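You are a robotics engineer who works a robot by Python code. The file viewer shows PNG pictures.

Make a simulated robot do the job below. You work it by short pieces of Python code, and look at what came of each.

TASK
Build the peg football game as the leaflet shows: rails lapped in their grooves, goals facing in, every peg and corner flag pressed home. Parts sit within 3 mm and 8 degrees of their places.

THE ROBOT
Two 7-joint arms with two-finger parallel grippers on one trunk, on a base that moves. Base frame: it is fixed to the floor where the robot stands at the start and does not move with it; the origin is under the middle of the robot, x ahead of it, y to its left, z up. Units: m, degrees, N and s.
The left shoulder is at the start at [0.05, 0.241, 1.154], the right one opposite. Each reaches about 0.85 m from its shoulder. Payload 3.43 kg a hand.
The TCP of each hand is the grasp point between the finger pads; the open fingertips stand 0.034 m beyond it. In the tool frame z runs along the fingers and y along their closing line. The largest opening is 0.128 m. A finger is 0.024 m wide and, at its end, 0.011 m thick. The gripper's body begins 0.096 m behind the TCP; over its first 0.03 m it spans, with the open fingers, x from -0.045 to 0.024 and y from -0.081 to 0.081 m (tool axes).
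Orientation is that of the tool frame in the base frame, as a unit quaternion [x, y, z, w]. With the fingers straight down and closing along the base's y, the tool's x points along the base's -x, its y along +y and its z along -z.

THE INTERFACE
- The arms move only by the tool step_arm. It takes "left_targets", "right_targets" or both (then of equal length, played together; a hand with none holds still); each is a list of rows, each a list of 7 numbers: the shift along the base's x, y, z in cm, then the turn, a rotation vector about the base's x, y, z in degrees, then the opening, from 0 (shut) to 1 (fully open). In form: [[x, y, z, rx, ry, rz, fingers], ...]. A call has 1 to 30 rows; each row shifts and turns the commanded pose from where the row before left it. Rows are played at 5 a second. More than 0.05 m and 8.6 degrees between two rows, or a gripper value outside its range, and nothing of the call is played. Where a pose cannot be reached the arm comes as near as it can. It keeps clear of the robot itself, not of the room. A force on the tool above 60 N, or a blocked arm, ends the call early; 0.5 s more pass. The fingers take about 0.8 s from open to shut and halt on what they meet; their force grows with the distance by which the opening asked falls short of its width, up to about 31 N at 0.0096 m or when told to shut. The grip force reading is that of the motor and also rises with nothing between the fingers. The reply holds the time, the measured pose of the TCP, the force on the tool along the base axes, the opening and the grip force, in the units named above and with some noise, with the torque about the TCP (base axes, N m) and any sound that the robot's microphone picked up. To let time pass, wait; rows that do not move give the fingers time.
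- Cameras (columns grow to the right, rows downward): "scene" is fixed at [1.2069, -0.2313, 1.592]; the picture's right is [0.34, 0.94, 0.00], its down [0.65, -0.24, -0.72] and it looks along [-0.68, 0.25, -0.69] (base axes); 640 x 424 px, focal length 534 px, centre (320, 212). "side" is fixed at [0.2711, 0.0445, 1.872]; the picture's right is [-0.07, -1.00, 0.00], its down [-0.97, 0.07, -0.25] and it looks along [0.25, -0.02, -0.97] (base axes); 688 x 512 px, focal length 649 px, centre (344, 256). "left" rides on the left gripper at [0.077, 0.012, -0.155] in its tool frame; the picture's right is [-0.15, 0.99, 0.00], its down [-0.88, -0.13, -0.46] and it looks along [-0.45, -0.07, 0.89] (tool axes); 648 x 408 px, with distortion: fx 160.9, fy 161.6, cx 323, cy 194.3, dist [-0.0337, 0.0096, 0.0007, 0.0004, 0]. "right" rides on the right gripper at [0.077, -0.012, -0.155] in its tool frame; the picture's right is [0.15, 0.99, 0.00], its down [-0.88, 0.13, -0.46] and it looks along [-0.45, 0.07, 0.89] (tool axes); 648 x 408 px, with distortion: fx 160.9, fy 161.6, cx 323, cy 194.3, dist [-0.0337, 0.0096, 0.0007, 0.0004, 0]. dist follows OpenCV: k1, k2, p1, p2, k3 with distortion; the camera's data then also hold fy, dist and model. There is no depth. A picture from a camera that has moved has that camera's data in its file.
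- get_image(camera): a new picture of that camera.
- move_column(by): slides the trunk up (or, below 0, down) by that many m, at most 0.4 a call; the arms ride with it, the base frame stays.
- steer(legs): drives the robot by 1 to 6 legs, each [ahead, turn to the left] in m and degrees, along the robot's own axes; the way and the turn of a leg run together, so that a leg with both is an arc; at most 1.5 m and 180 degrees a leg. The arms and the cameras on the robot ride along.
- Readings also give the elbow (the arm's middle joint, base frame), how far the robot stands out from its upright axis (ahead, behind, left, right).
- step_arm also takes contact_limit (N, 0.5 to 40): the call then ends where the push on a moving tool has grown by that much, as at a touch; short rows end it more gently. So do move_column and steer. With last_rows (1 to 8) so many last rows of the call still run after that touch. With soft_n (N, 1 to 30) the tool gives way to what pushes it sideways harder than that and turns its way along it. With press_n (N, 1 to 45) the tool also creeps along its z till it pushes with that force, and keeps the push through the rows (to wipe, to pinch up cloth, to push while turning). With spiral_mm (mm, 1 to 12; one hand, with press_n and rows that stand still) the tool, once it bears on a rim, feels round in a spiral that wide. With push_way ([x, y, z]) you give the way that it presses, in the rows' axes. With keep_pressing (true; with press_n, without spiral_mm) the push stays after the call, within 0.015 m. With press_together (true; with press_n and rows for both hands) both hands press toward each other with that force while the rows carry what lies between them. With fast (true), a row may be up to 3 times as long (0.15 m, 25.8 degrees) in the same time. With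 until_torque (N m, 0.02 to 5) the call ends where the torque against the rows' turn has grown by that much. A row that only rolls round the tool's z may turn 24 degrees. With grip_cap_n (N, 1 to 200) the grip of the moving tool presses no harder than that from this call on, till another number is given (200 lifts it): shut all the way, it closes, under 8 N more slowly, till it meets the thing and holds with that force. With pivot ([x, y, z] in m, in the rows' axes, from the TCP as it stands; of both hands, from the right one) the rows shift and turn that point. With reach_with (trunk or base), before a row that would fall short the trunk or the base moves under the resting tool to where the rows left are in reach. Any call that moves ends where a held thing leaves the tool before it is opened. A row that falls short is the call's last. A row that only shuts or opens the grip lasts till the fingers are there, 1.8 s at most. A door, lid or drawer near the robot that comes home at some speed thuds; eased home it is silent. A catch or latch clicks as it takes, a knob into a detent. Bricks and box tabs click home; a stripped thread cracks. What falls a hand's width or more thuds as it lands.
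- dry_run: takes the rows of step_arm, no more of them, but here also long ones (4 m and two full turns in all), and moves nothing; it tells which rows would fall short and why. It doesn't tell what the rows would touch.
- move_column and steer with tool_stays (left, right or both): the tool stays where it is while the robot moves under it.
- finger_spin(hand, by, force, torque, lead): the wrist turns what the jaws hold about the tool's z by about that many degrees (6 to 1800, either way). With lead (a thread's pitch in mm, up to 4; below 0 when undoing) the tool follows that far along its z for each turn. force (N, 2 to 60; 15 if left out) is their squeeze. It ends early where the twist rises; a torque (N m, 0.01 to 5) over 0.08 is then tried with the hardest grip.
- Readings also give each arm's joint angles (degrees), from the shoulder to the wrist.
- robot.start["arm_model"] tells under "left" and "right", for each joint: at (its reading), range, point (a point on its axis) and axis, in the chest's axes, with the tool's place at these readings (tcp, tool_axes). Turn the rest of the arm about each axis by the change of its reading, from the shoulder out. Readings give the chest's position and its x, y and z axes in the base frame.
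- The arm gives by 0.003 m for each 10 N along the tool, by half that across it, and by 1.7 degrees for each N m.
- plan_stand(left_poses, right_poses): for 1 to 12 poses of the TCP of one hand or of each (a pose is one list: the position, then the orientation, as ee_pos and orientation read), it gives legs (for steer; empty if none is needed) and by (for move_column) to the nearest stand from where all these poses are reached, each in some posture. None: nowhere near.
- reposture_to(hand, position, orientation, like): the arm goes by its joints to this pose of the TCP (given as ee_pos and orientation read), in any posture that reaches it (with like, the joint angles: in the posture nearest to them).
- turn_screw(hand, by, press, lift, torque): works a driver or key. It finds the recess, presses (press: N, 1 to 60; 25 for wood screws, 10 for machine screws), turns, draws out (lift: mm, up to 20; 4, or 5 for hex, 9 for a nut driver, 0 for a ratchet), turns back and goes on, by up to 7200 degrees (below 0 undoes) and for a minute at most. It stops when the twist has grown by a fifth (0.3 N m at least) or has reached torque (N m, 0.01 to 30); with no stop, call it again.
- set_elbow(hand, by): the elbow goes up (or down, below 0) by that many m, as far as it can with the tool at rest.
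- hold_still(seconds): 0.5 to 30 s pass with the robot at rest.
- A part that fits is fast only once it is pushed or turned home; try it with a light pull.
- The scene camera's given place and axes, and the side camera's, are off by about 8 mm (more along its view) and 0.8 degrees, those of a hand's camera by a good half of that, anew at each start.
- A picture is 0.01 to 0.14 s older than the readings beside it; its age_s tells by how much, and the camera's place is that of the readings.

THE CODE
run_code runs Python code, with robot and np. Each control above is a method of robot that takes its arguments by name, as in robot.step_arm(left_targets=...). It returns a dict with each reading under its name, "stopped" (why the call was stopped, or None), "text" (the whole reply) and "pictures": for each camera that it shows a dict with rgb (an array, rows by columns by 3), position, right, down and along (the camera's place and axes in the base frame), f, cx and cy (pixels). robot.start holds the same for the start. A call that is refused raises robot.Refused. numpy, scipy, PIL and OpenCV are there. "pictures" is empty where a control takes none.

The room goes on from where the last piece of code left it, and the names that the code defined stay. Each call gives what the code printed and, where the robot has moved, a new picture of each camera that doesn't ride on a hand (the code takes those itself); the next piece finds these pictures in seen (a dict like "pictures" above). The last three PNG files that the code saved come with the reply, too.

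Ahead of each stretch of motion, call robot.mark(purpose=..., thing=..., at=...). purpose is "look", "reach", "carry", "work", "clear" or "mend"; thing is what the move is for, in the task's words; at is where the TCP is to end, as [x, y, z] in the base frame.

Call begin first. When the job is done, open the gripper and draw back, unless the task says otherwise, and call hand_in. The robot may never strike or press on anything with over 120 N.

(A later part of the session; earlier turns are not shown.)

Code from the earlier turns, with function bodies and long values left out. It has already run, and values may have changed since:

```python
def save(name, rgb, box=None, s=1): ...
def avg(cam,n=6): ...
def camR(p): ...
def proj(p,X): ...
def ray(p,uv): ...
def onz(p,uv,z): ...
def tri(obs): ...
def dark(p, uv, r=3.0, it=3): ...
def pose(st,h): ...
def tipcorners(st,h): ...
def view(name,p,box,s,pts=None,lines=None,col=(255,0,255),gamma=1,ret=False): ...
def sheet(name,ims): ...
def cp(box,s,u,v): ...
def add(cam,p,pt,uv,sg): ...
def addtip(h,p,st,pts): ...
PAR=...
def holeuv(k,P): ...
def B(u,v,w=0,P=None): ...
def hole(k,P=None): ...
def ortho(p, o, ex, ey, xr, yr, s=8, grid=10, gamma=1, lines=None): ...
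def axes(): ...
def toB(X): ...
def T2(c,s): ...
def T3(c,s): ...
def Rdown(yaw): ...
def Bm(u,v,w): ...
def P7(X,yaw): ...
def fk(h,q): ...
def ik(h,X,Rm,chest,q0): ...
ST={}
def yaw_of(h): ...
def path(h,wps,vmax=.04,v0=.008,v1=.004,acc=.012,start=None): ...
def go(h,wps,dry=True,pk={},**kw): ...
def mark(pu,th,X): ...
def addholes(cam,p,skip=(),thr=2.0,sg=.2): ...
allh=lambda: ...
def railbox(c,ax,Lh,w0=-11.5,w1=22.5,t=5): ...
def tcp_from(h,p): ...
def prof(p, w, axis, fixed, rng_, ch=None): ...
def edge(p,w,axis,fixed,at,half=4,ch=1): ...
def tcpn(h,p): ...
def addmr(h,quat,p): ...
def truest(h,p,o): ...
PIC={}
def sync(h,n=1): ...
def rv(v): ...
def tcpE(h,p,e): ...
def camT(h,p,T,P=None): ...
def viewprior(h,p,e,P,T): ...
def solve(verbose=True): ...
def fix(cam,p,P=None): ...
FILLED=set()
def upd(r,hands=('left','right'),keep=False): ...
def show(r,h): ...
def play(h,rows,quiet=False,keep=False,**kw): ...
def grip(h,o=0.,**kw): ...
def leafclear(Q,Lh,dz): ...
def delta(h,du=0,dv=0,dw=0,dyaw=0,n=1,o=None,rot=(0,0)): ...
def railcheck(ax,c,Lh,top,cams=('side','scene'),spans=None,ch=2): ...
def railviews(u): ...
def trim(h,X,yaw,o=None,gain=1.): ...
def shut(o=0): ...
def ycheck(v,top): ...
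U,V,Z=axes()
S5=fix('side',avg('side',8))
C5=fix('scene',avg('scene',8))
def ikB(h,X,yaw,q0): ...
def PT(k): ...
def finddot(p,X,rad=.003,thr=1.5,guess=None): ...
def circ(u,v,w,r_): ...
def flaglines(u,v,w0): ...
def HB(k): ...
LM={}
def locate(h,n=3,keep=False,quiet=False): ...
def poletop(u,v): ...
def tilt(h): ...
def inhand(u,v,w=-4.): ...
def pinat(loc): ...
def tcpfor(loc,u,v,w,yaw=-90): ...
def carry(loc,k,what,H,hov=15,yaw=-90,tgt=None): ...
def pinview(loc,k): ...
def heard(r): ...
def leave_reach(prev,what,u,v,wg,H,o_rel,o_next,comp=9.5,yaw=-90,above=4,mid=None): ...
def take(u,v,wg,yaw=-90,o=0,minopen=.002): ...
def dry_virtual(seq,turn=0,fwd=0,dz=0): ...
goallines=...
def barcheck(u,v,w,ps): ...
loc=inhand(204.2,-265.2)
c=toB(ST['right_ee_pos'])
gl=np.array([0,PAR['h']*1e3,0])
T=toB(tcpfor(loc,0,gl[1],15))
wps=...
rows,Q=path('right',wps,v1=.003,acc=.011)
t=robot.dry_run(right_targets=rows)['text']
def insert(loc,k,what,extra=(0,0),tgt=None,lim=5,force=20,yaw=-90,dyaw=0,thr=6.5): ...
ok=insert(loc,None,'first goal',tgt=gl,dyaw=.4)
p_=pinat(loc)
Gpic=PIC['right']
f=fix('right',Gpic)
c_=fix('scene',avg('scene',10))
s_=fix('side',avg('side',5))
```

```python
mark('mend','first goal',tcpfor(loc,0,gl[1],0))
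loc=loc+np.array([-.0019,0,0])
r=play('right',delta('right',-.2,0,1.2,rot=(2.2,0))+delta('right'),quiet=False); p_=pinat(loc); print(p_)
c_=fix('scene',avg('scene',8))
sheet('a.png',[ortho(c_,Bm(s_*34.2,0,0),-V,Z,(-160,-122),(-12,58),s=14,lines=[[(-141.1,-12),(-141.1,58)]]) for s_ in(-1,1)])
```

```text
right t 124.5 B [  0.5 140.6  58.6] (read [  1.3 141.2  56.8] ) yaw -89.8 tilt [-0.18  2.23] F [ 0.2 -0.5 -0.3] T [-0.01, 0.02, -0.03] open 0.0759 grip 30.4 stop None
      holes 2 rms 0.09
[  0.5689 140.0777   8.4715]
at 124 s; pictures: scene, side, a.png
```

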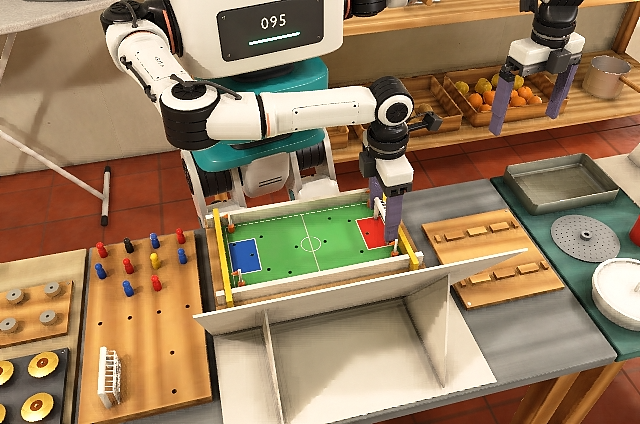

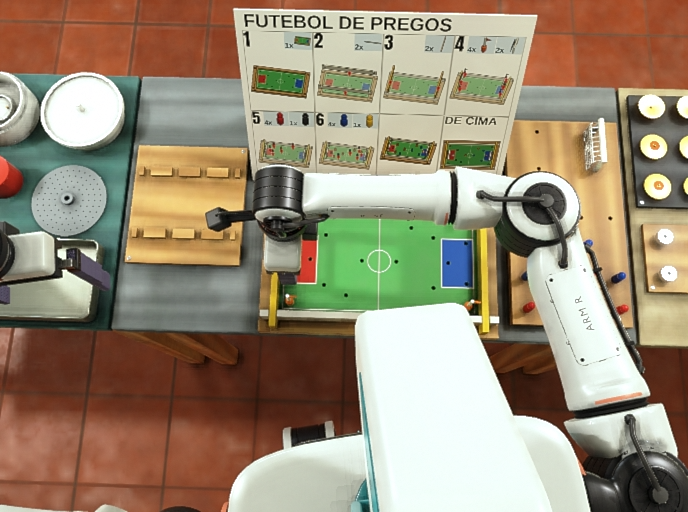

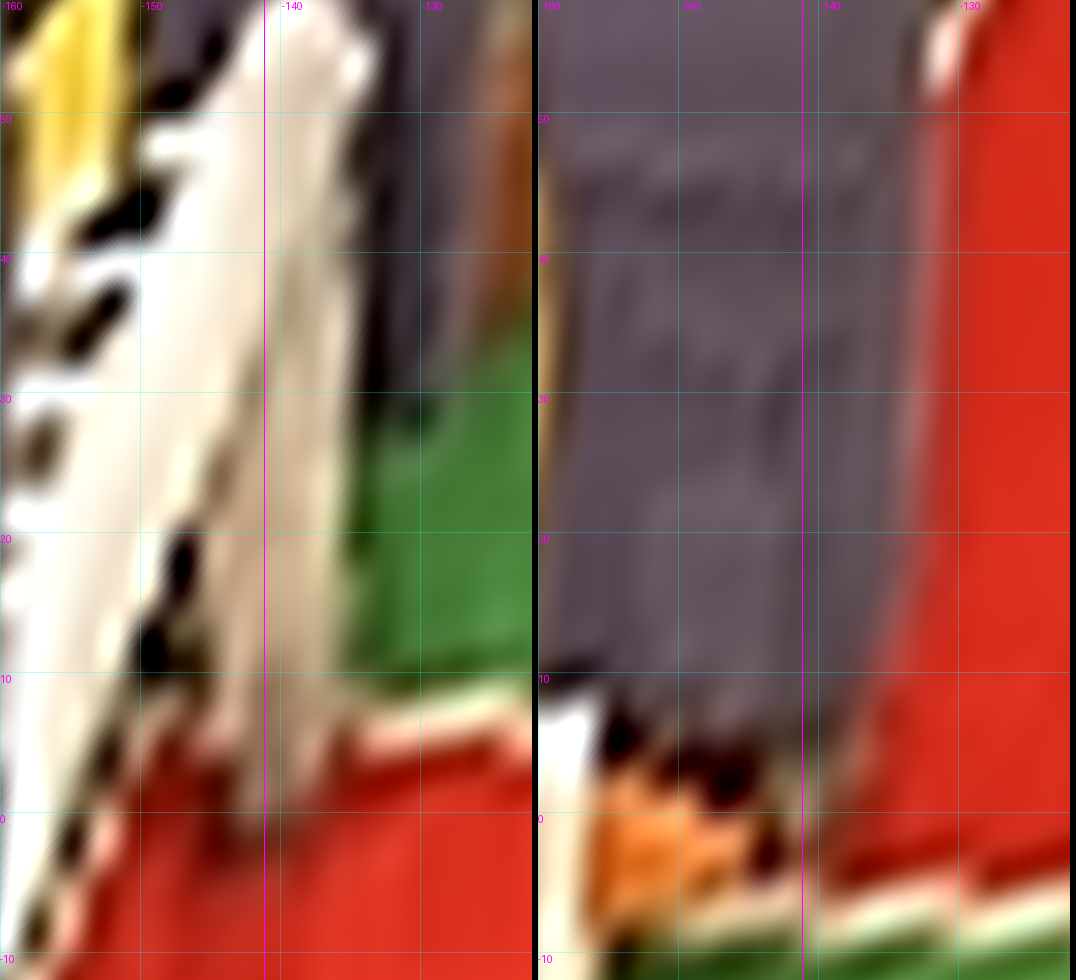

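```python
mark('work','first goal',tcpfor(loc,0,gl[1],0))
r=play('right',delta('right',-.3,.6,-.3)+delta('right',0,0,-10.5,n=4),contact_limit=6); p_=pinat(loc); print(p_)
if p_[2]<6.5:
    r=play('right',delta('right',0,0,-1)+delta('right',n=3),press_n=20); p_=pinat(loc); print(p_)
c_=fix('scene',avg('scene',8))
sheet('a.png',[ortho(c_,Bm(s_*34.2,0,0),-V,Z,(-160,-122),(-12,58),s=14,lines=[[(-141.1,-12),(-141.1,58)]]) for s_ in(-1,1)])
```

```text
right t 125.7 B [  0.5 141.   49.8] (read [  2.4 140.8  49. ] ) yaw -89.94 tilt [-0.08  2.17] F [-0.1 -0.6  3.8] T [-0.01, -0.15, -0.03] open 0.0759 grip 30.8 stop None
      holes 3 rms 0.07
[  0.6348 140.4361  -0.2498]
right t 126.9 B [  0.3 141.   49.2] (read [  2.3 140.9  48.9] ) yaw -89.92 tilt [0.13 2.03] F [-0.9 -2.9 18.9] T [-0.19, -0.07, -0.03] open 0.0759 grip 30.8 stop None
      holes 3 rms 0.08
[  0.6794 140.2964  -0.8805]
at 127 s; pictures: scene, side, a.png
```

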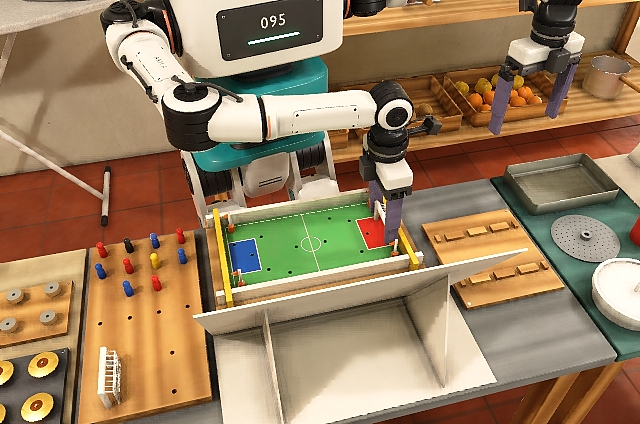

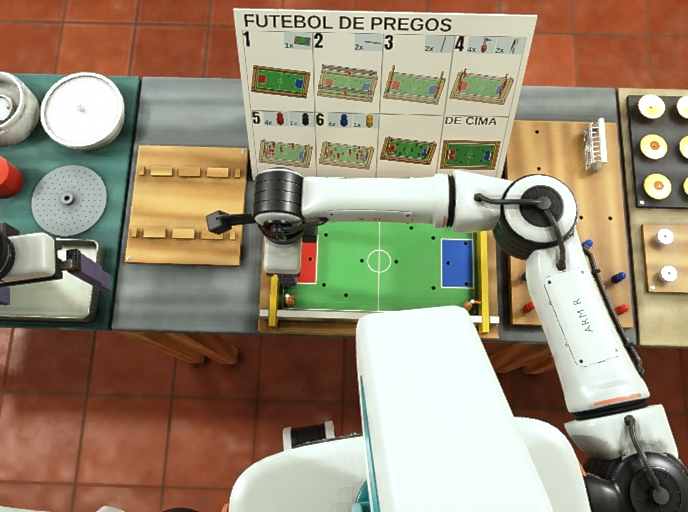

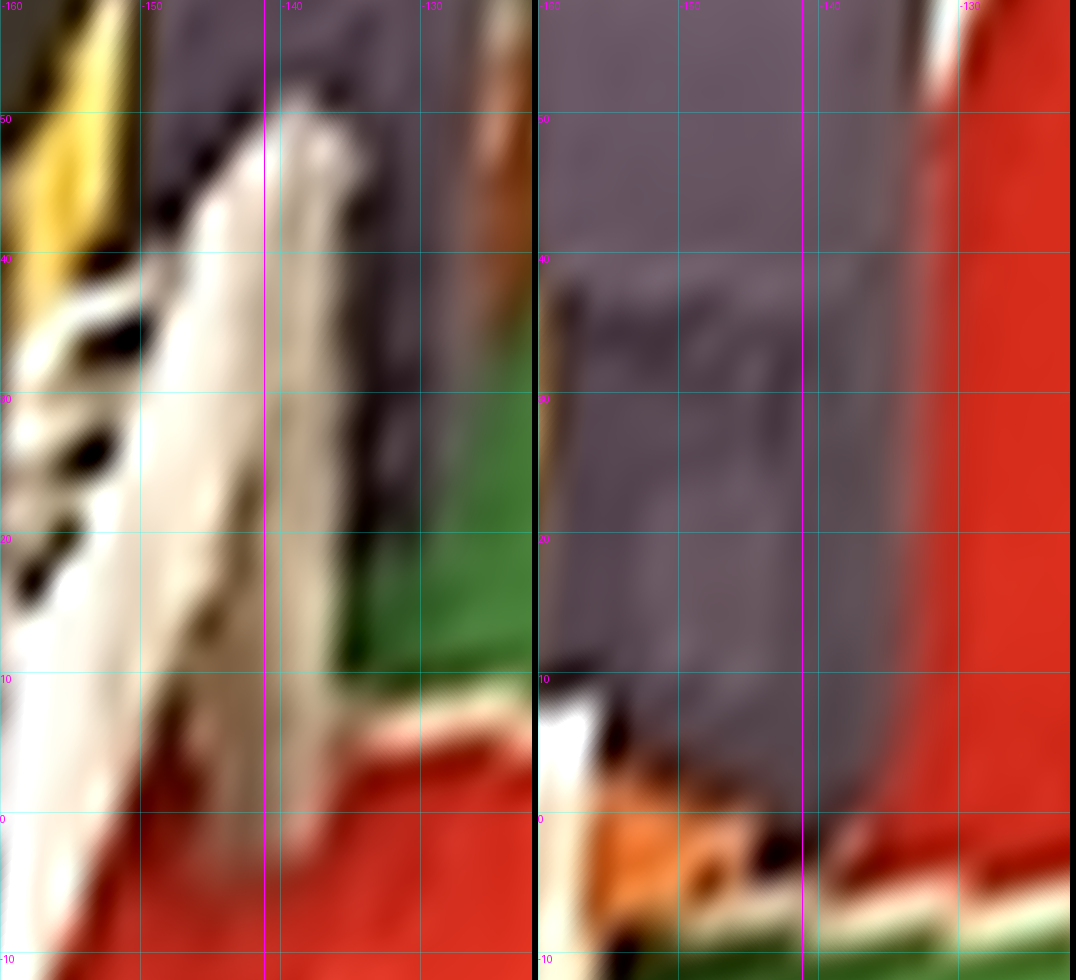

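```python
sheet('b.png',[ortho(p,Bm(u_,0,0),-V,Z,(v0-20,v0+15),(-14,52),s=12,lines=[[(v0,-14),(v0,52)]]) for p,u_,v0 in((C5,238.6,267.2),(C5,238.8,363.2))]+[ortho(p,Bm(u_,0,0),-V,Z,(v0-20,v0+15),(-14,52),s=12,lines=[[(v0,-14),(v0,52)]]) for p,u_,v0 in((S5,170.6,267.2),(S5,170.6,363.2))])
FILLED.update(['gLN','gLF']); LM['tG1a']=(170.5,-267.1,-4.); LM['tG1b']=(238.6,-267.3,-4.)
c=toB(ST['right_ee_pos']); mark('clear','first goal',Bm(c[0],c[1],112))
r=grip('right',.087); c=toB(ST['right_ee_pos'])
mark('reach','second goal',Bm(204.6,-361,46))
wps=[(Bm(c[0],c[1]-1,112),-90,None,.018),(Bm(60,-215,120),-222,.100,.08),(Bm(204.6,-361,112),-270,None,.02),(Bm(204.6,-361,54),-270,None,0)]
rows,Q=path('right',wps,vmax=.045,v0=.01,v1=.005,acc=.014,start=Bm(c[0],c[1],c[2]-8.5)); print(len(rows)); print(np.c_[[toB(q[:3]) for q in Q],Q[:,3]].round().tolist()); print(robot.dry_run(right_targets=rows[:30])['text'])
```

```text
right t 128.6 B [  0.5 141.2  49.4] (read [  2.6 141.1  49. ] ) yaw -89.93 tilt [0.2  1.88] F [0.8 0.7 0.7] T [-0.01, -0.01, 0.0] open 0.0871 grip 0.2 stop None
      holes 4 rms 0.1
28
[[1.0, 141.0, 57.0, -96.0], [1.0, 141.0, 87.0, -96.0], [3.0, 126.0, 112.0, -101.0], [6.0, 105.0, 113.0, -109.0], [10.0, 84.0, 113.0, -117.0], [13.0, 63.0, 114.0, -125.0], [17.0, 42.0, 114.0, -133.0], [21.0, 20.0, 115.0, -141.0], [24.0, -1.0, 115.0, -148.0], [28.0, -22.0, 116.0, -156.0], [31.0, -43.0, 116.0, -164.0], [35.0, -65.0, 117.0, -172.0], [38.0, -86.0, 117.0, -180.0], [42.0, -107.0, 118.0, -188.0], [45.0, -128.0, 118.0, -196.0], [49.0, -150.0, 118.0, -204.0], [55.0, -171.0, 119.0, -212.0], [63.0, -193.0, 119.0, -219.0], [74.0, -215.0, 119.0, -227.0], [88.0, -238.0, 118.0, -235.0], [106.0, -261.0, 117.0, -243.0], [129.0, -285.0, 116.0, -251.0], [153.0, -309.0, 115.0, -259.0],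 [177.0, -333.0, 114.0, -267.0], [200.0, -356.0, 109.0, -274.0], [205.0, -361.0, 82.0, -276.0], [205.0, -361.0, 64.0, -276.0], [205.0, -361.0, 54.0, -276.0]]
every row is in reach
at 129 s; pictures: scene, side, b.png
```

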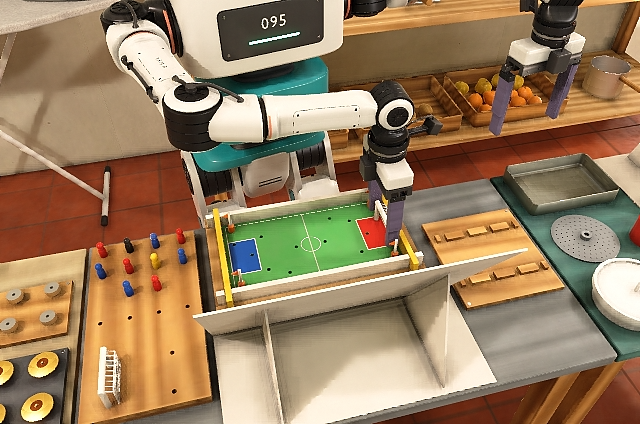

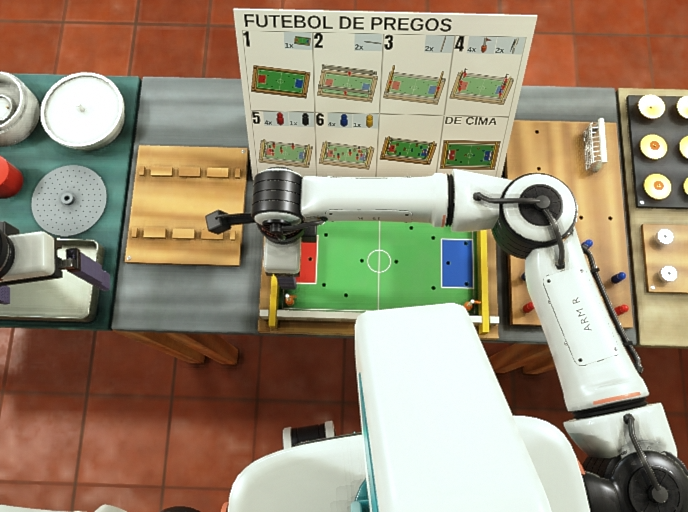

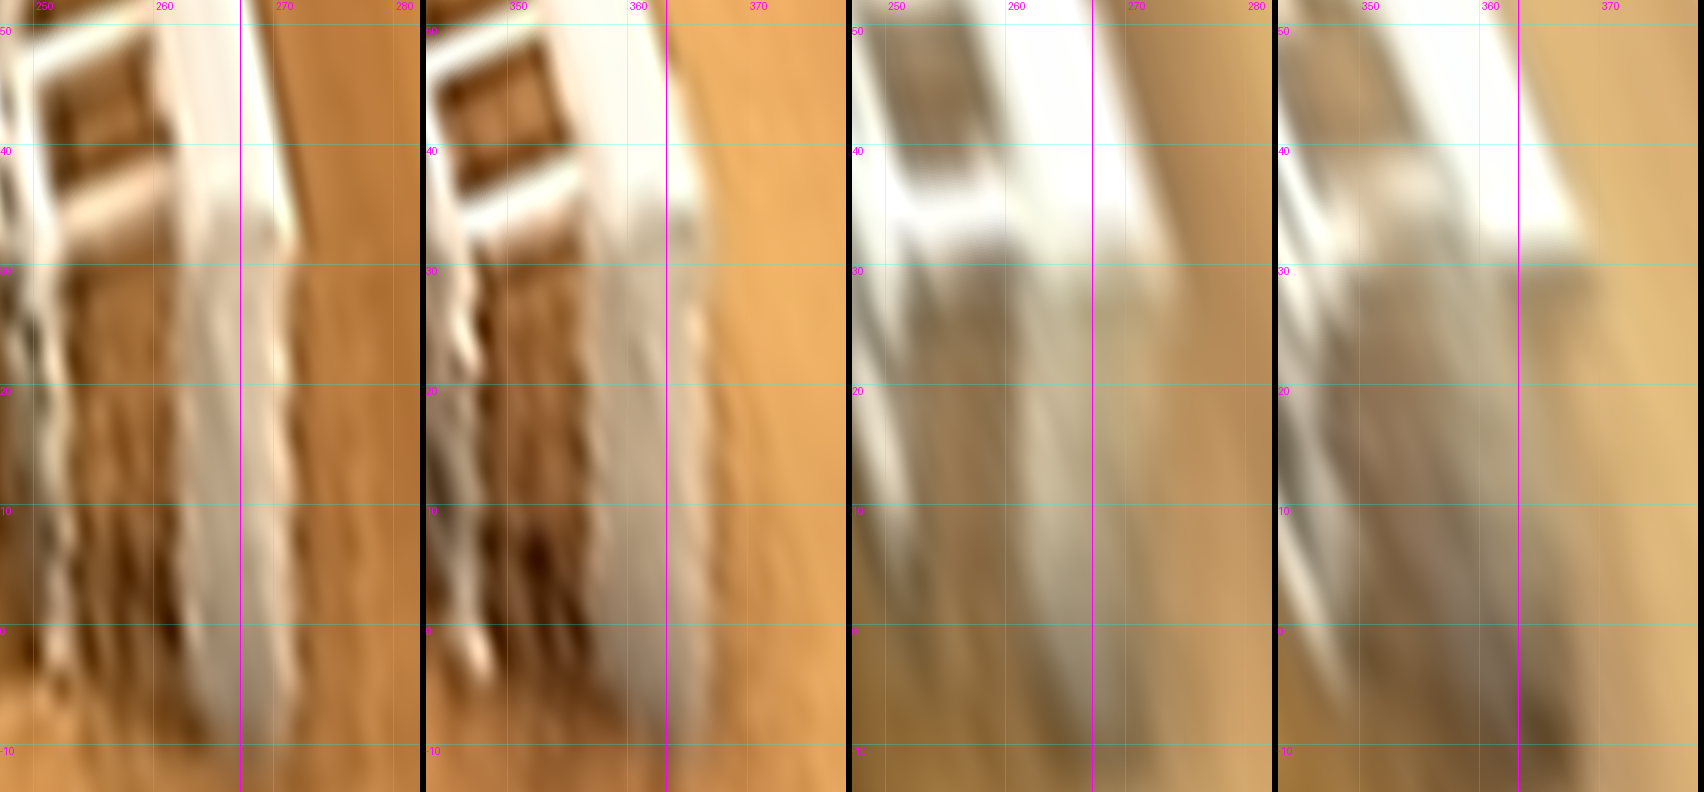

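```python
wps=[(Bm(c[0],c[1]-1,114),-90,None,.018),(Bm(60,-215,120),-222,.100,.08),(Bm(204.6,-362,112),-270,None,.02),(Bm(204.6,-362,54),-270,None,0)]
rows,Q=path('right',wps,vmax=.045,v0=.01,v1=.005,acc=.014,start=Bm(c[0],c[1],c[2]-8.5)); assert len(rows)<=30
r=play('right',rows,keep=True); f=fix('right',PIC['right']); print(list(PIC['right']['ob']))
def goallines(u,v,w0,top=42): return [circ(u+s_*34.2,v,w0,4.5) for s_ in(-1,1)]+[np.array([Bm(u+a,v+b,w0+top) for a,b in((-38.7,-4.5),(38.7,-4.5),(38.7,4.5),(-38.7,4.5),(-38.7,-4.5))])]
view('a.png',f,(250,130,400,240),10,np.array(list(tipcorners(ST,'right').values())),goallines(204.6,-362,-4))
barcheck(204.6,-362,38,{'hand':f})
c_=fix('scene',avg('scene',6)); s_=fix('side',avg('side',6))
sheet('b.png',[view('',c_,(350,180,420,270),10,None,goallines(0,141.1,0),ret=1),view('',s_,(265,195,345,325),7,None,goallines(0,141.1,0),ret=1)])
```

```text
right t 134.5 B [ 204.9 -359.8   52.6] (read [ 205.2 -360.1   53. ] ) yaw -269.83 tilt [ 0.3  -0.67] F [ 0.2  0.2 -0.1] T [-0.01, 0.05, -0.02] open 0.1002 grip 0.1 stop None
      holes 3 rms 0.08
['tF4', 'tG1a', 'tG1b']
hand ends [164.79, 243.85] 204.32 sides [[-365.59, -355.96], [-365.85, -355.95], [-365.84, -355.98]] [-360.78 -360.9  -360.91]
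at 135 s; pictures: scene, side, a.png, b.png
```

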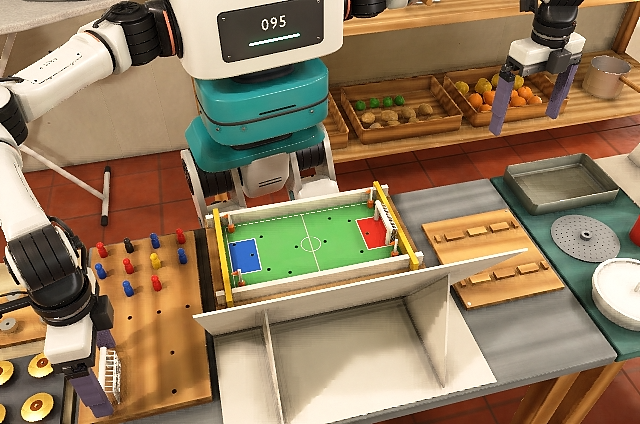

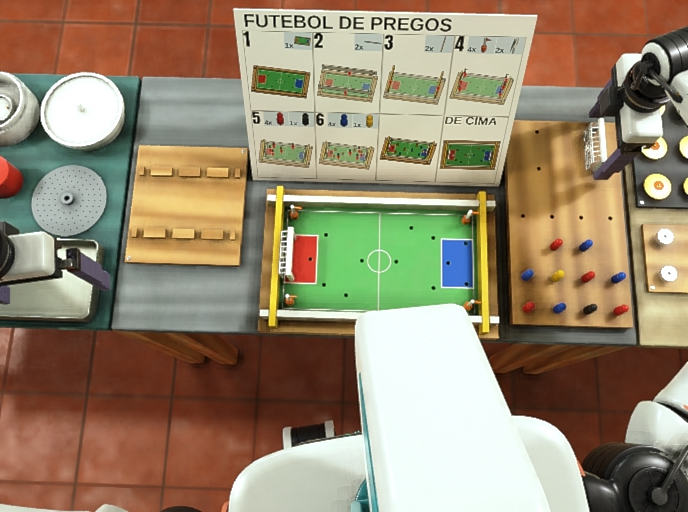

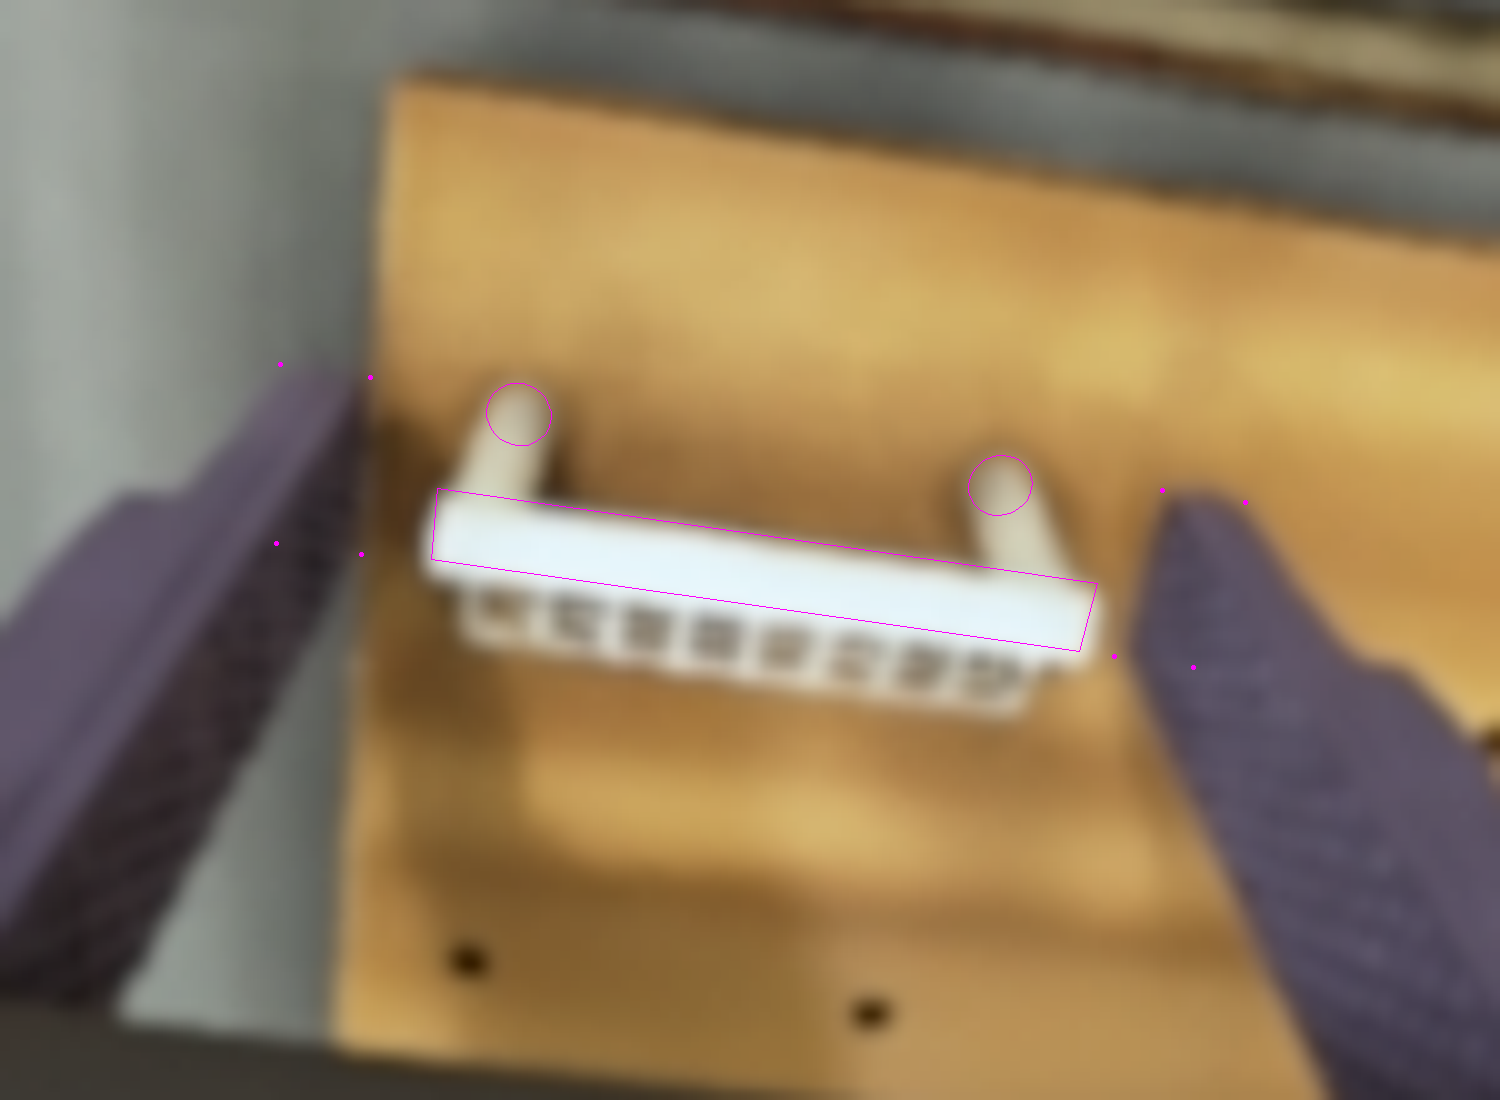

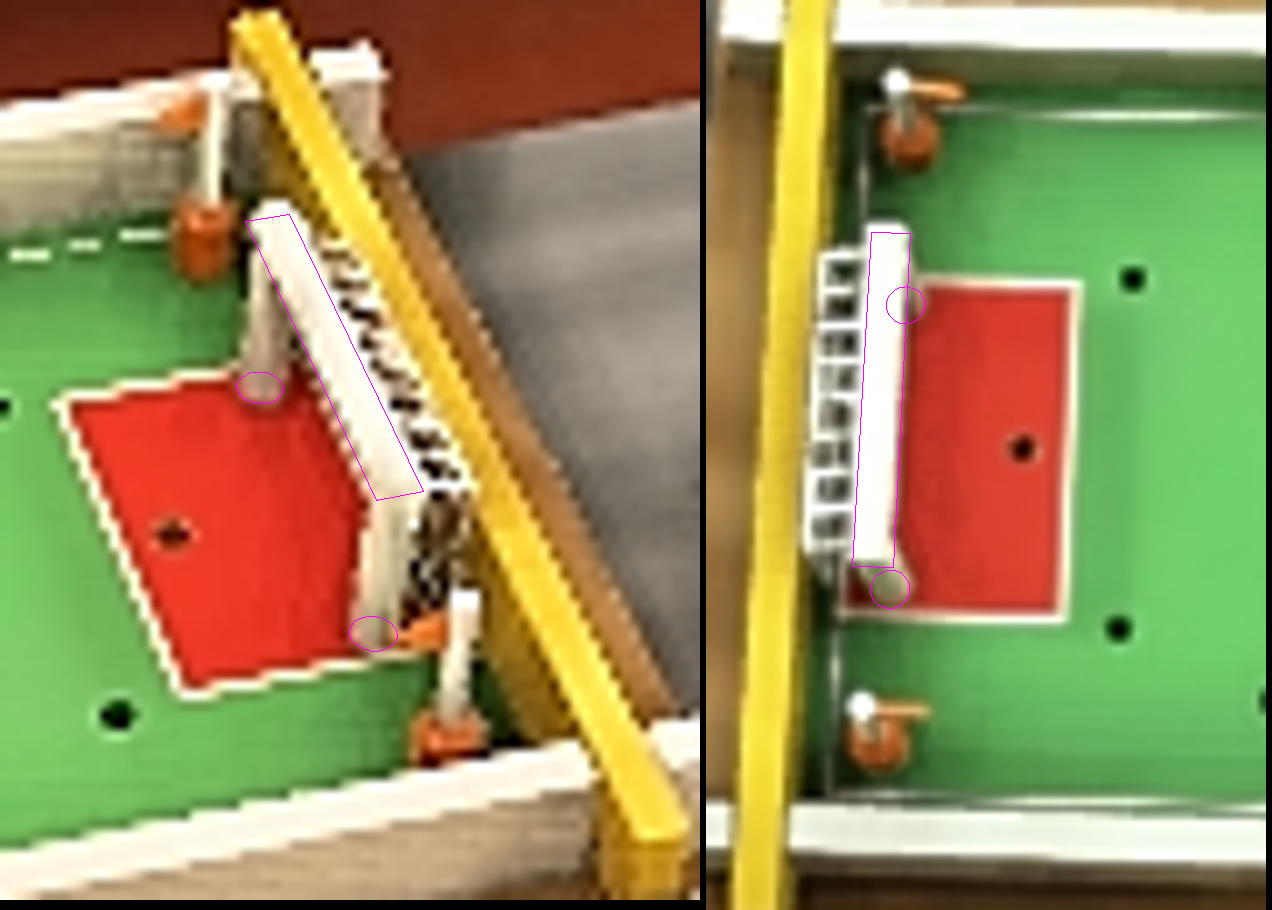

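```python
r=take(205.0,-361.8,46,yaw=-270,minopen=.06); loc=inhand(204.5,-362.1); print(loc); gyaw=yaw_of('right')-np.degrees(PAR['byaw'])
f=fix('right',PIC['right']); view('b.png',f,(250,130,400,240),8,None,goallines(204.5,-362.1,-4))
c=toB(ST['right_ee_pos']); gl=np.array([0,-PAR['h']*1e3,0]); T=toB(tcpfor(loc,0,gl[1],15))
mark('carry','second goal',tcpfor(loc,0,gl[1],0))
wps=[(Bm(c[0],c[1],124),-270,None,.022),(Bm(70,-300,128),-195,None,.08),(Bm(T[0],T[1],126),-90,None,.016),(Bm(*T),-90,None,0)]
rows,Q=path('right',wps,v0=.01,v1=.003,acc=.012); print(len(rows),np.c_[[toB(q[:3]) for q in Q],Q[:,3]].round().tolist()); t=robot.dry_run(right_targets=rows[:30])['text']; print(t)
```

```text
right t 136.2 B [ 204.7 -362.3   46.7] (read [ 205.  -362.4   47.5] ) yaw -270.28 tilt [0.06 0.26] F [-0.4  0.5 -1.2] T [-0.03, 0.0, 0.04] open 0.0762 grip 30.9 stop None
      holes 4 rms 0.07
[0.     0.0003 0.0507]
28 [[205.0, -362.0, 63.0, -276.0], [205.0, -362.0, 90.0, -276.0], [198.0, -359.0, 121.0, -272.0], [183.0, -352.0, 125.0, -264.0], [169.0, -346.0, 125.0, -256.0], [154.0, -339.0, 125.0, -248.0], [140.0, -332.0, 126.0, -240.0], [126.0, -325.0, 126.0, -232.0], [113.0, -318.0, 127.0, -224.0], [101.0, -309.0, 127.0, -216.0], [90.0, -301.0, 127.0, -208.0], [80.0, -291.0, 127.0, -200.0], [71.0, -281.0, 127.0, -192.0], [63.0, -271.0, 127.0, -184.0], [55.0, -260.0, 127.0, -176.0], [49.0, -249.0, 127.0, -167.0], [42.0, -237.0, 127.0, -159.0], [37.0, -225.0, 127.0, -151.0], [31.0, -213.0, 127.0, -143.0], [26.0, -201.0, 127.0, -135.0], [21.0, -188.0, 127.0, -127.0], [15.0, -176.0, 126.0, -119.0], [10.0, -164.0, 126.0, -111.0], [5.0, -152.0, 126.0, -103.0], [-0.0, -141.0, 112.0, -96.0], [-0.0, -141.0, 88.0, -96.0], [-0.0, -141.0, 73.0, -96.0], [-0.0, -141.0, 66.0, -96.0]]
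every row is in reach
at 136 s; pictures: scene, side, b.png
```

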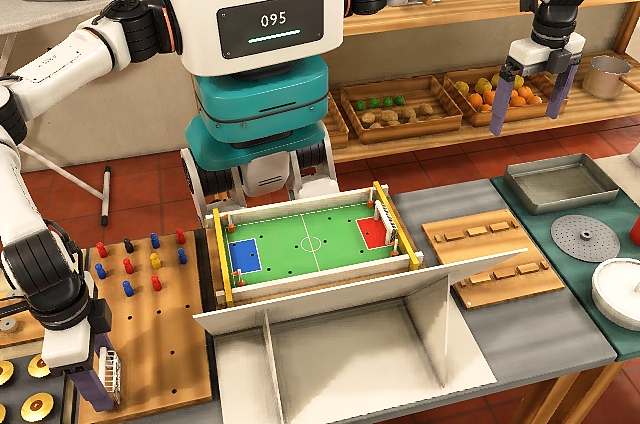

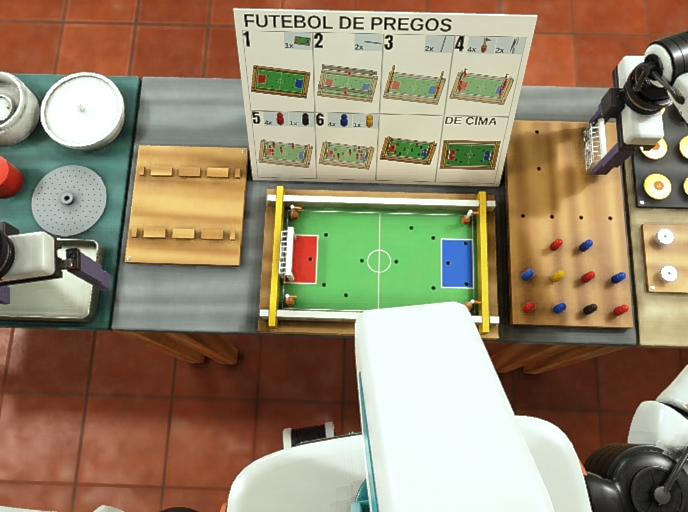

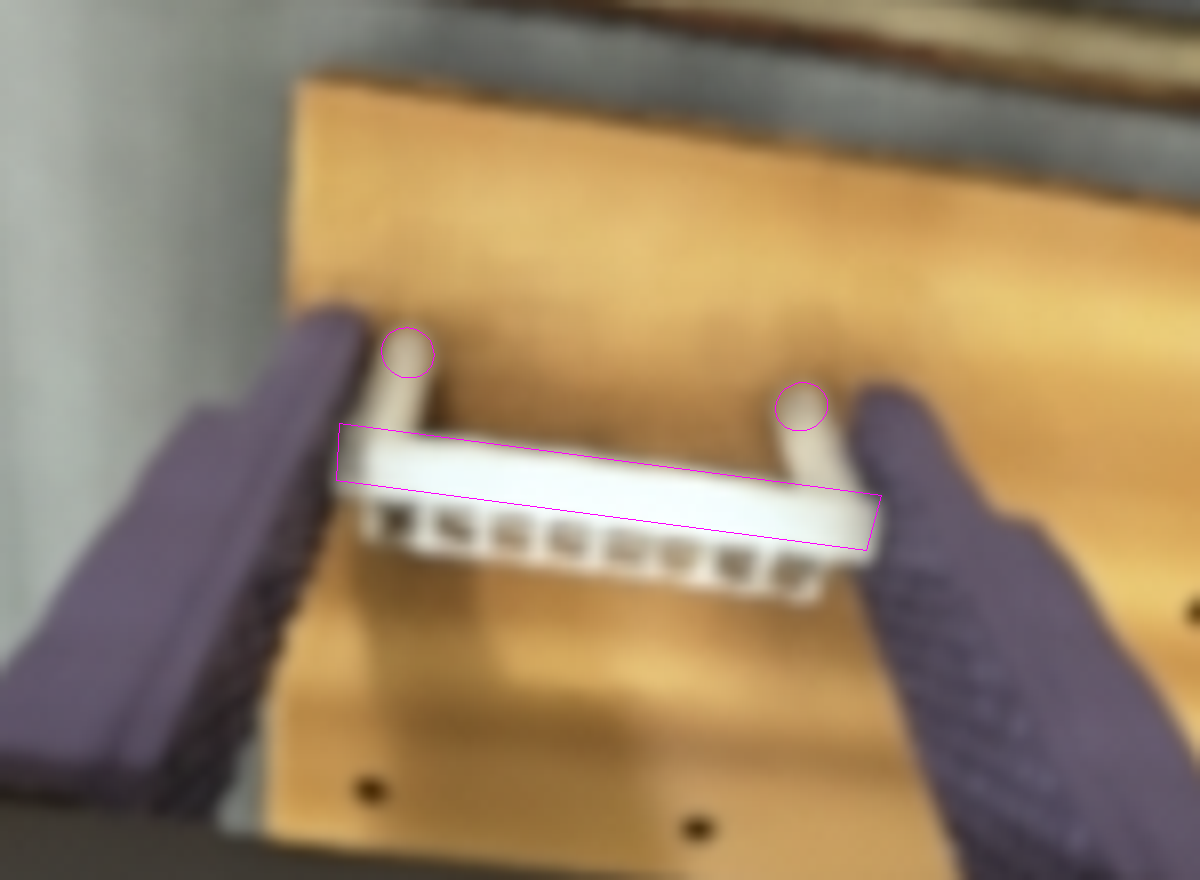

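```python
T=T+[0,1,0]
wps=[(Bm(c[0],c[1],124),-270,None,.022),(Bm(70,-300,128),-195,None,.08),(Bm(T[0],T[1],126),-90,None,.016),(Bm(*T),-90,None,0)]
rows,Q=path('right',wps,v0=.01,v1=.003,acc=.012); assert len(rows)<=30
r=play('right',rows,keep=True); p_=pinat(loc); print('pin',p_.round(2), 'yaw off',yaw_of('right')-np.degrees(PAR['byaw'])-gyaw-180)
f=fix('right',PIC['right']); c_=fix('scene',avg('scene',6)); s_=fix('side',avg('side',5))
view('a.png',f,(270,145,385,215),13,allh(),goallines(*p_)+[circ(p_[0]+s*34.2,p_[1],p_[2]-8.4,2.4) for s in(-1,1)])
sheet('b.png',[ortho(c_,Bm(s*34.2,0,0),-V,Z,(122,160),(-12,58),s=12,lines=[[(141.1,-12),(141.1,58)]]) for s in(-1,1)])
for p in(s_,c_): print([None if q is None else toB(onz(p,q,Bm(0,0,-4)[2])[0]).round(2) for q in[finddot(p,Bm(204.5+a,-362.1,-4),thr=3) for a in(-34.2,34.2)]])
```

```text
right t 142.3 B [  -2.7 -140.9   65.8] (read [  -2.6 -140.6   64.9] ) yaw -89.94 tilt [0.04 0.11] F [-0.   0.2 -0.4] T [-0.01, -0.01, 0.0] open 0.0762 grip 30.8 stop None
      holes 6 rms 0.07
pin [  -2.4  -140.81   15.05] yaw off 0.34708992008432915
[array([ 170.73, -362.32,   -4.  ]), array([ 238.76, -362.5 ,   -4.  ])]
[array([ 170.5 , -362.29,   -4.  ]), array([ 238.41, -362.22,   -4.  ])]
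at 142 s; pictures: scene, side, a.png, b.png
```

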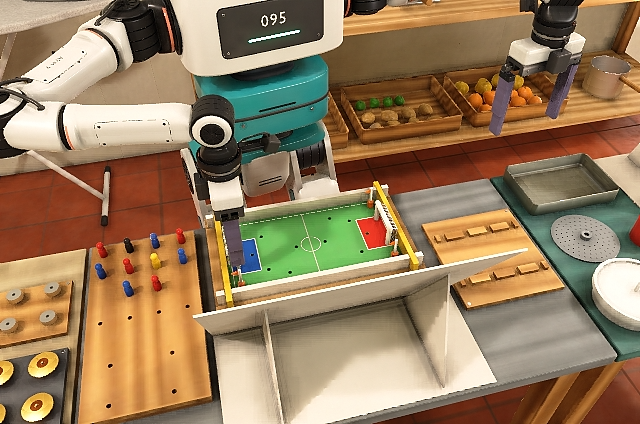

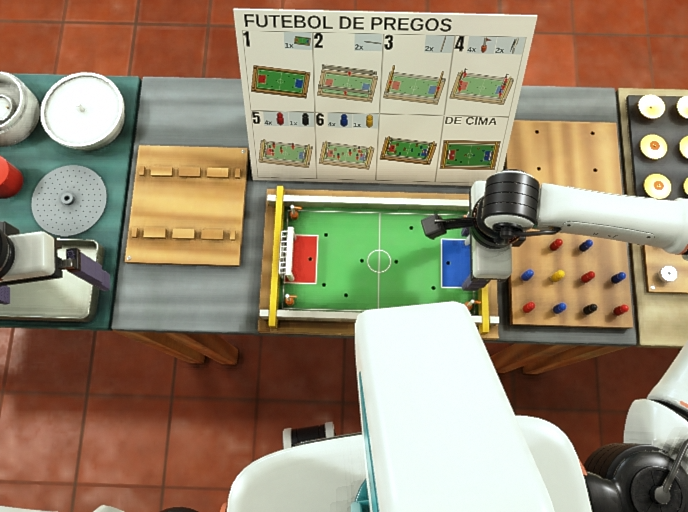

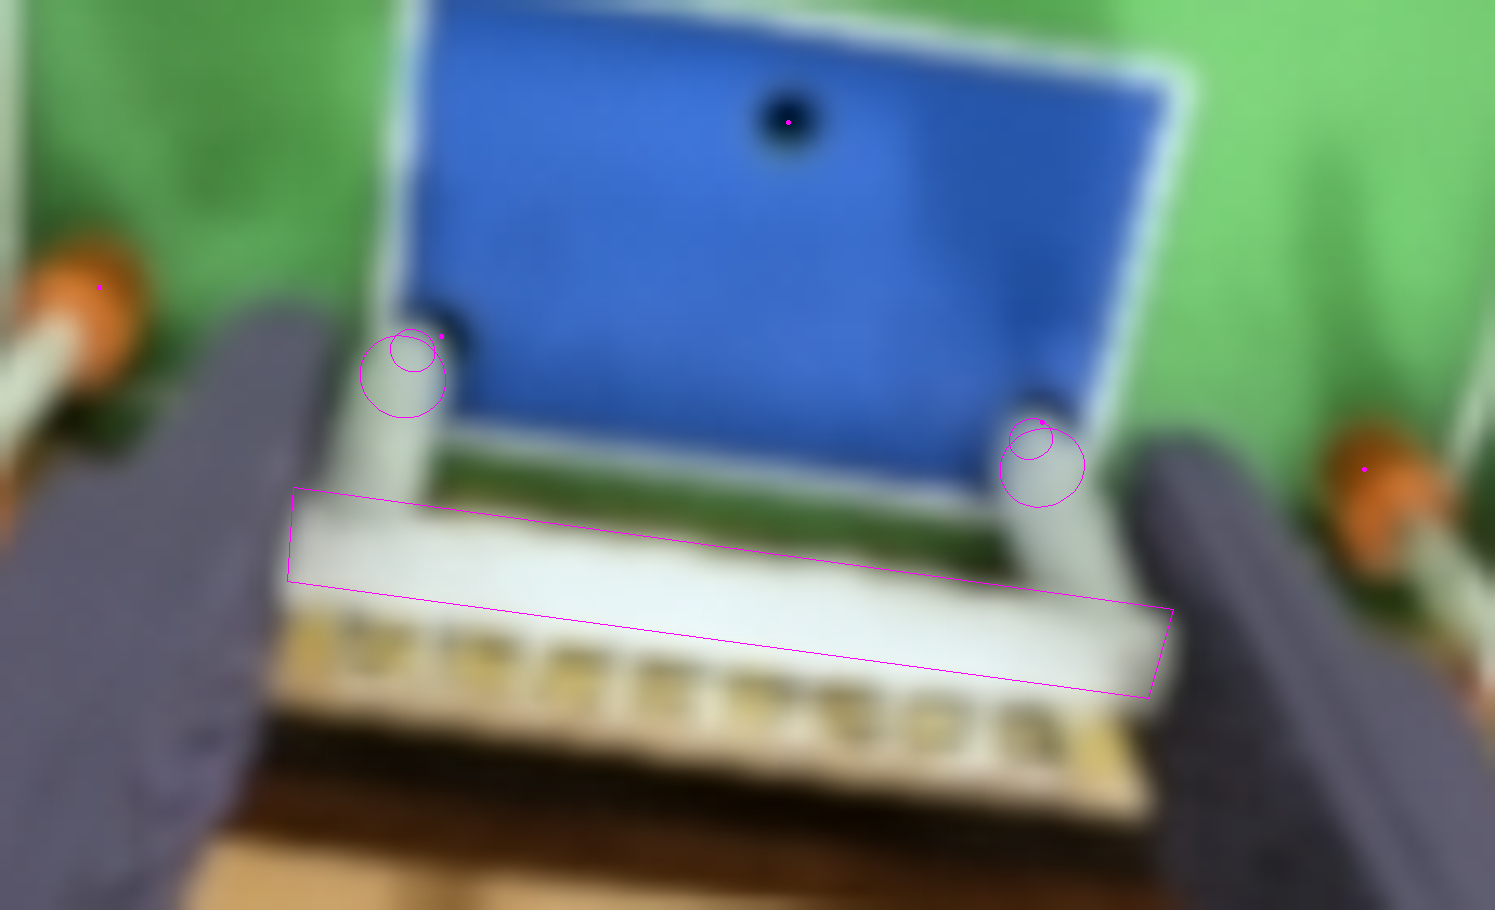

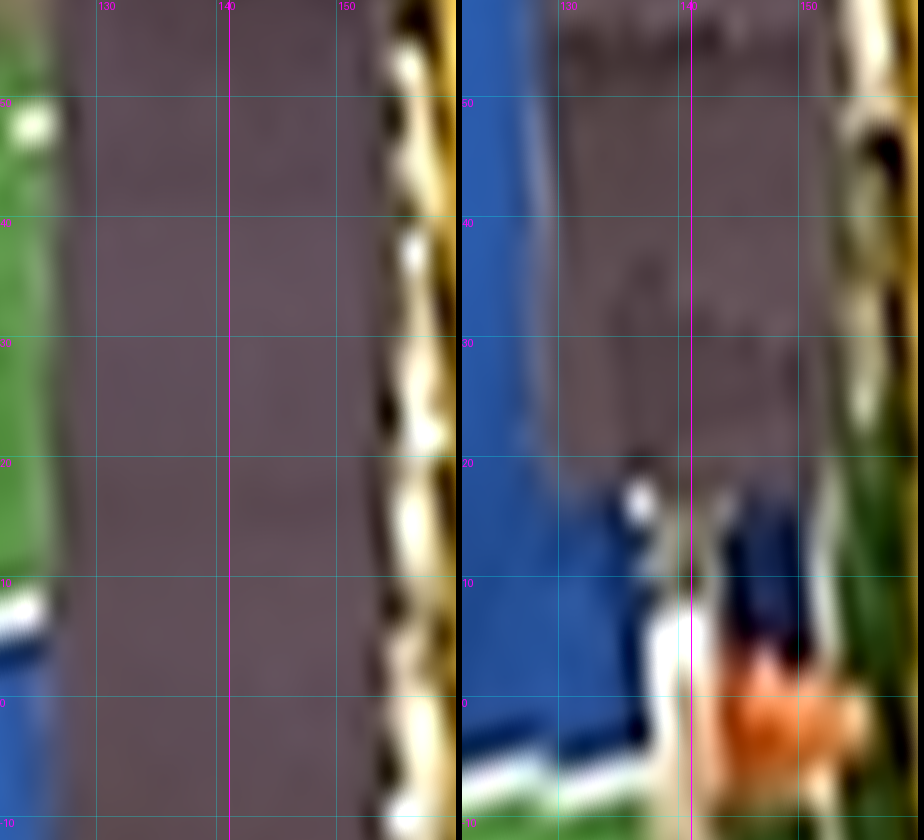

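```python
mark('work','second goal',tcpfor(loc,0,gl[1],0))
r=play('right',delta('right',2.3,-.45,-2,-.3)+delta('right',0,0,-16,n=5),contact_limit=6); p_=pinat(loc); print(p_)
if p_[2]<6.5:
    r=play('right',delta('right',0,0,-.5)+delta('right',n=2),press_n=15); p_=pinat(loc); print(p_)
f=fix('right',PIC['right']); view('a.png',f,(270,145,385,215),13,allh(),goallines(0,-141.1,0))
```

```text
right t 144.2 B [   0.2 -141.5   51.4] (read [   1.6 -141.4   50.9] ) yaw -90.07 tilt [0.06 0.31] F [-0.1  0.3  0.8] T [0.03, 0.01, -0.04] open 0.0762 grip 31.0 stop stopped in row 6 (right hand): the force on the tool changed by as much as was asked; the commanded pose now lies on the row's line, as far along as the tool got
   > stopped in row 6 (right hand): the force on the tool changed by as much as was asked; the commanded pose now lies on the row's line, as far along as the tool got
      holes 5 rms 0.1
[   0.4806 -141.2453    0.7136]
right t 145.0 B [   0.2 -141.4   50.9] (read [   1.6 -141.3   50.7] ) yaw -90.09 tilt [0.01 0.21] F [-0.5  0.5 16.5] T [-0.1, 0.27, -0.06] open 0.0762 grip 31.2 stop None
      holes 5 rms 0.09
[   0.4783 -141.2495    0.2142]
at 145 s; pictures: scene, side, a.png
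```

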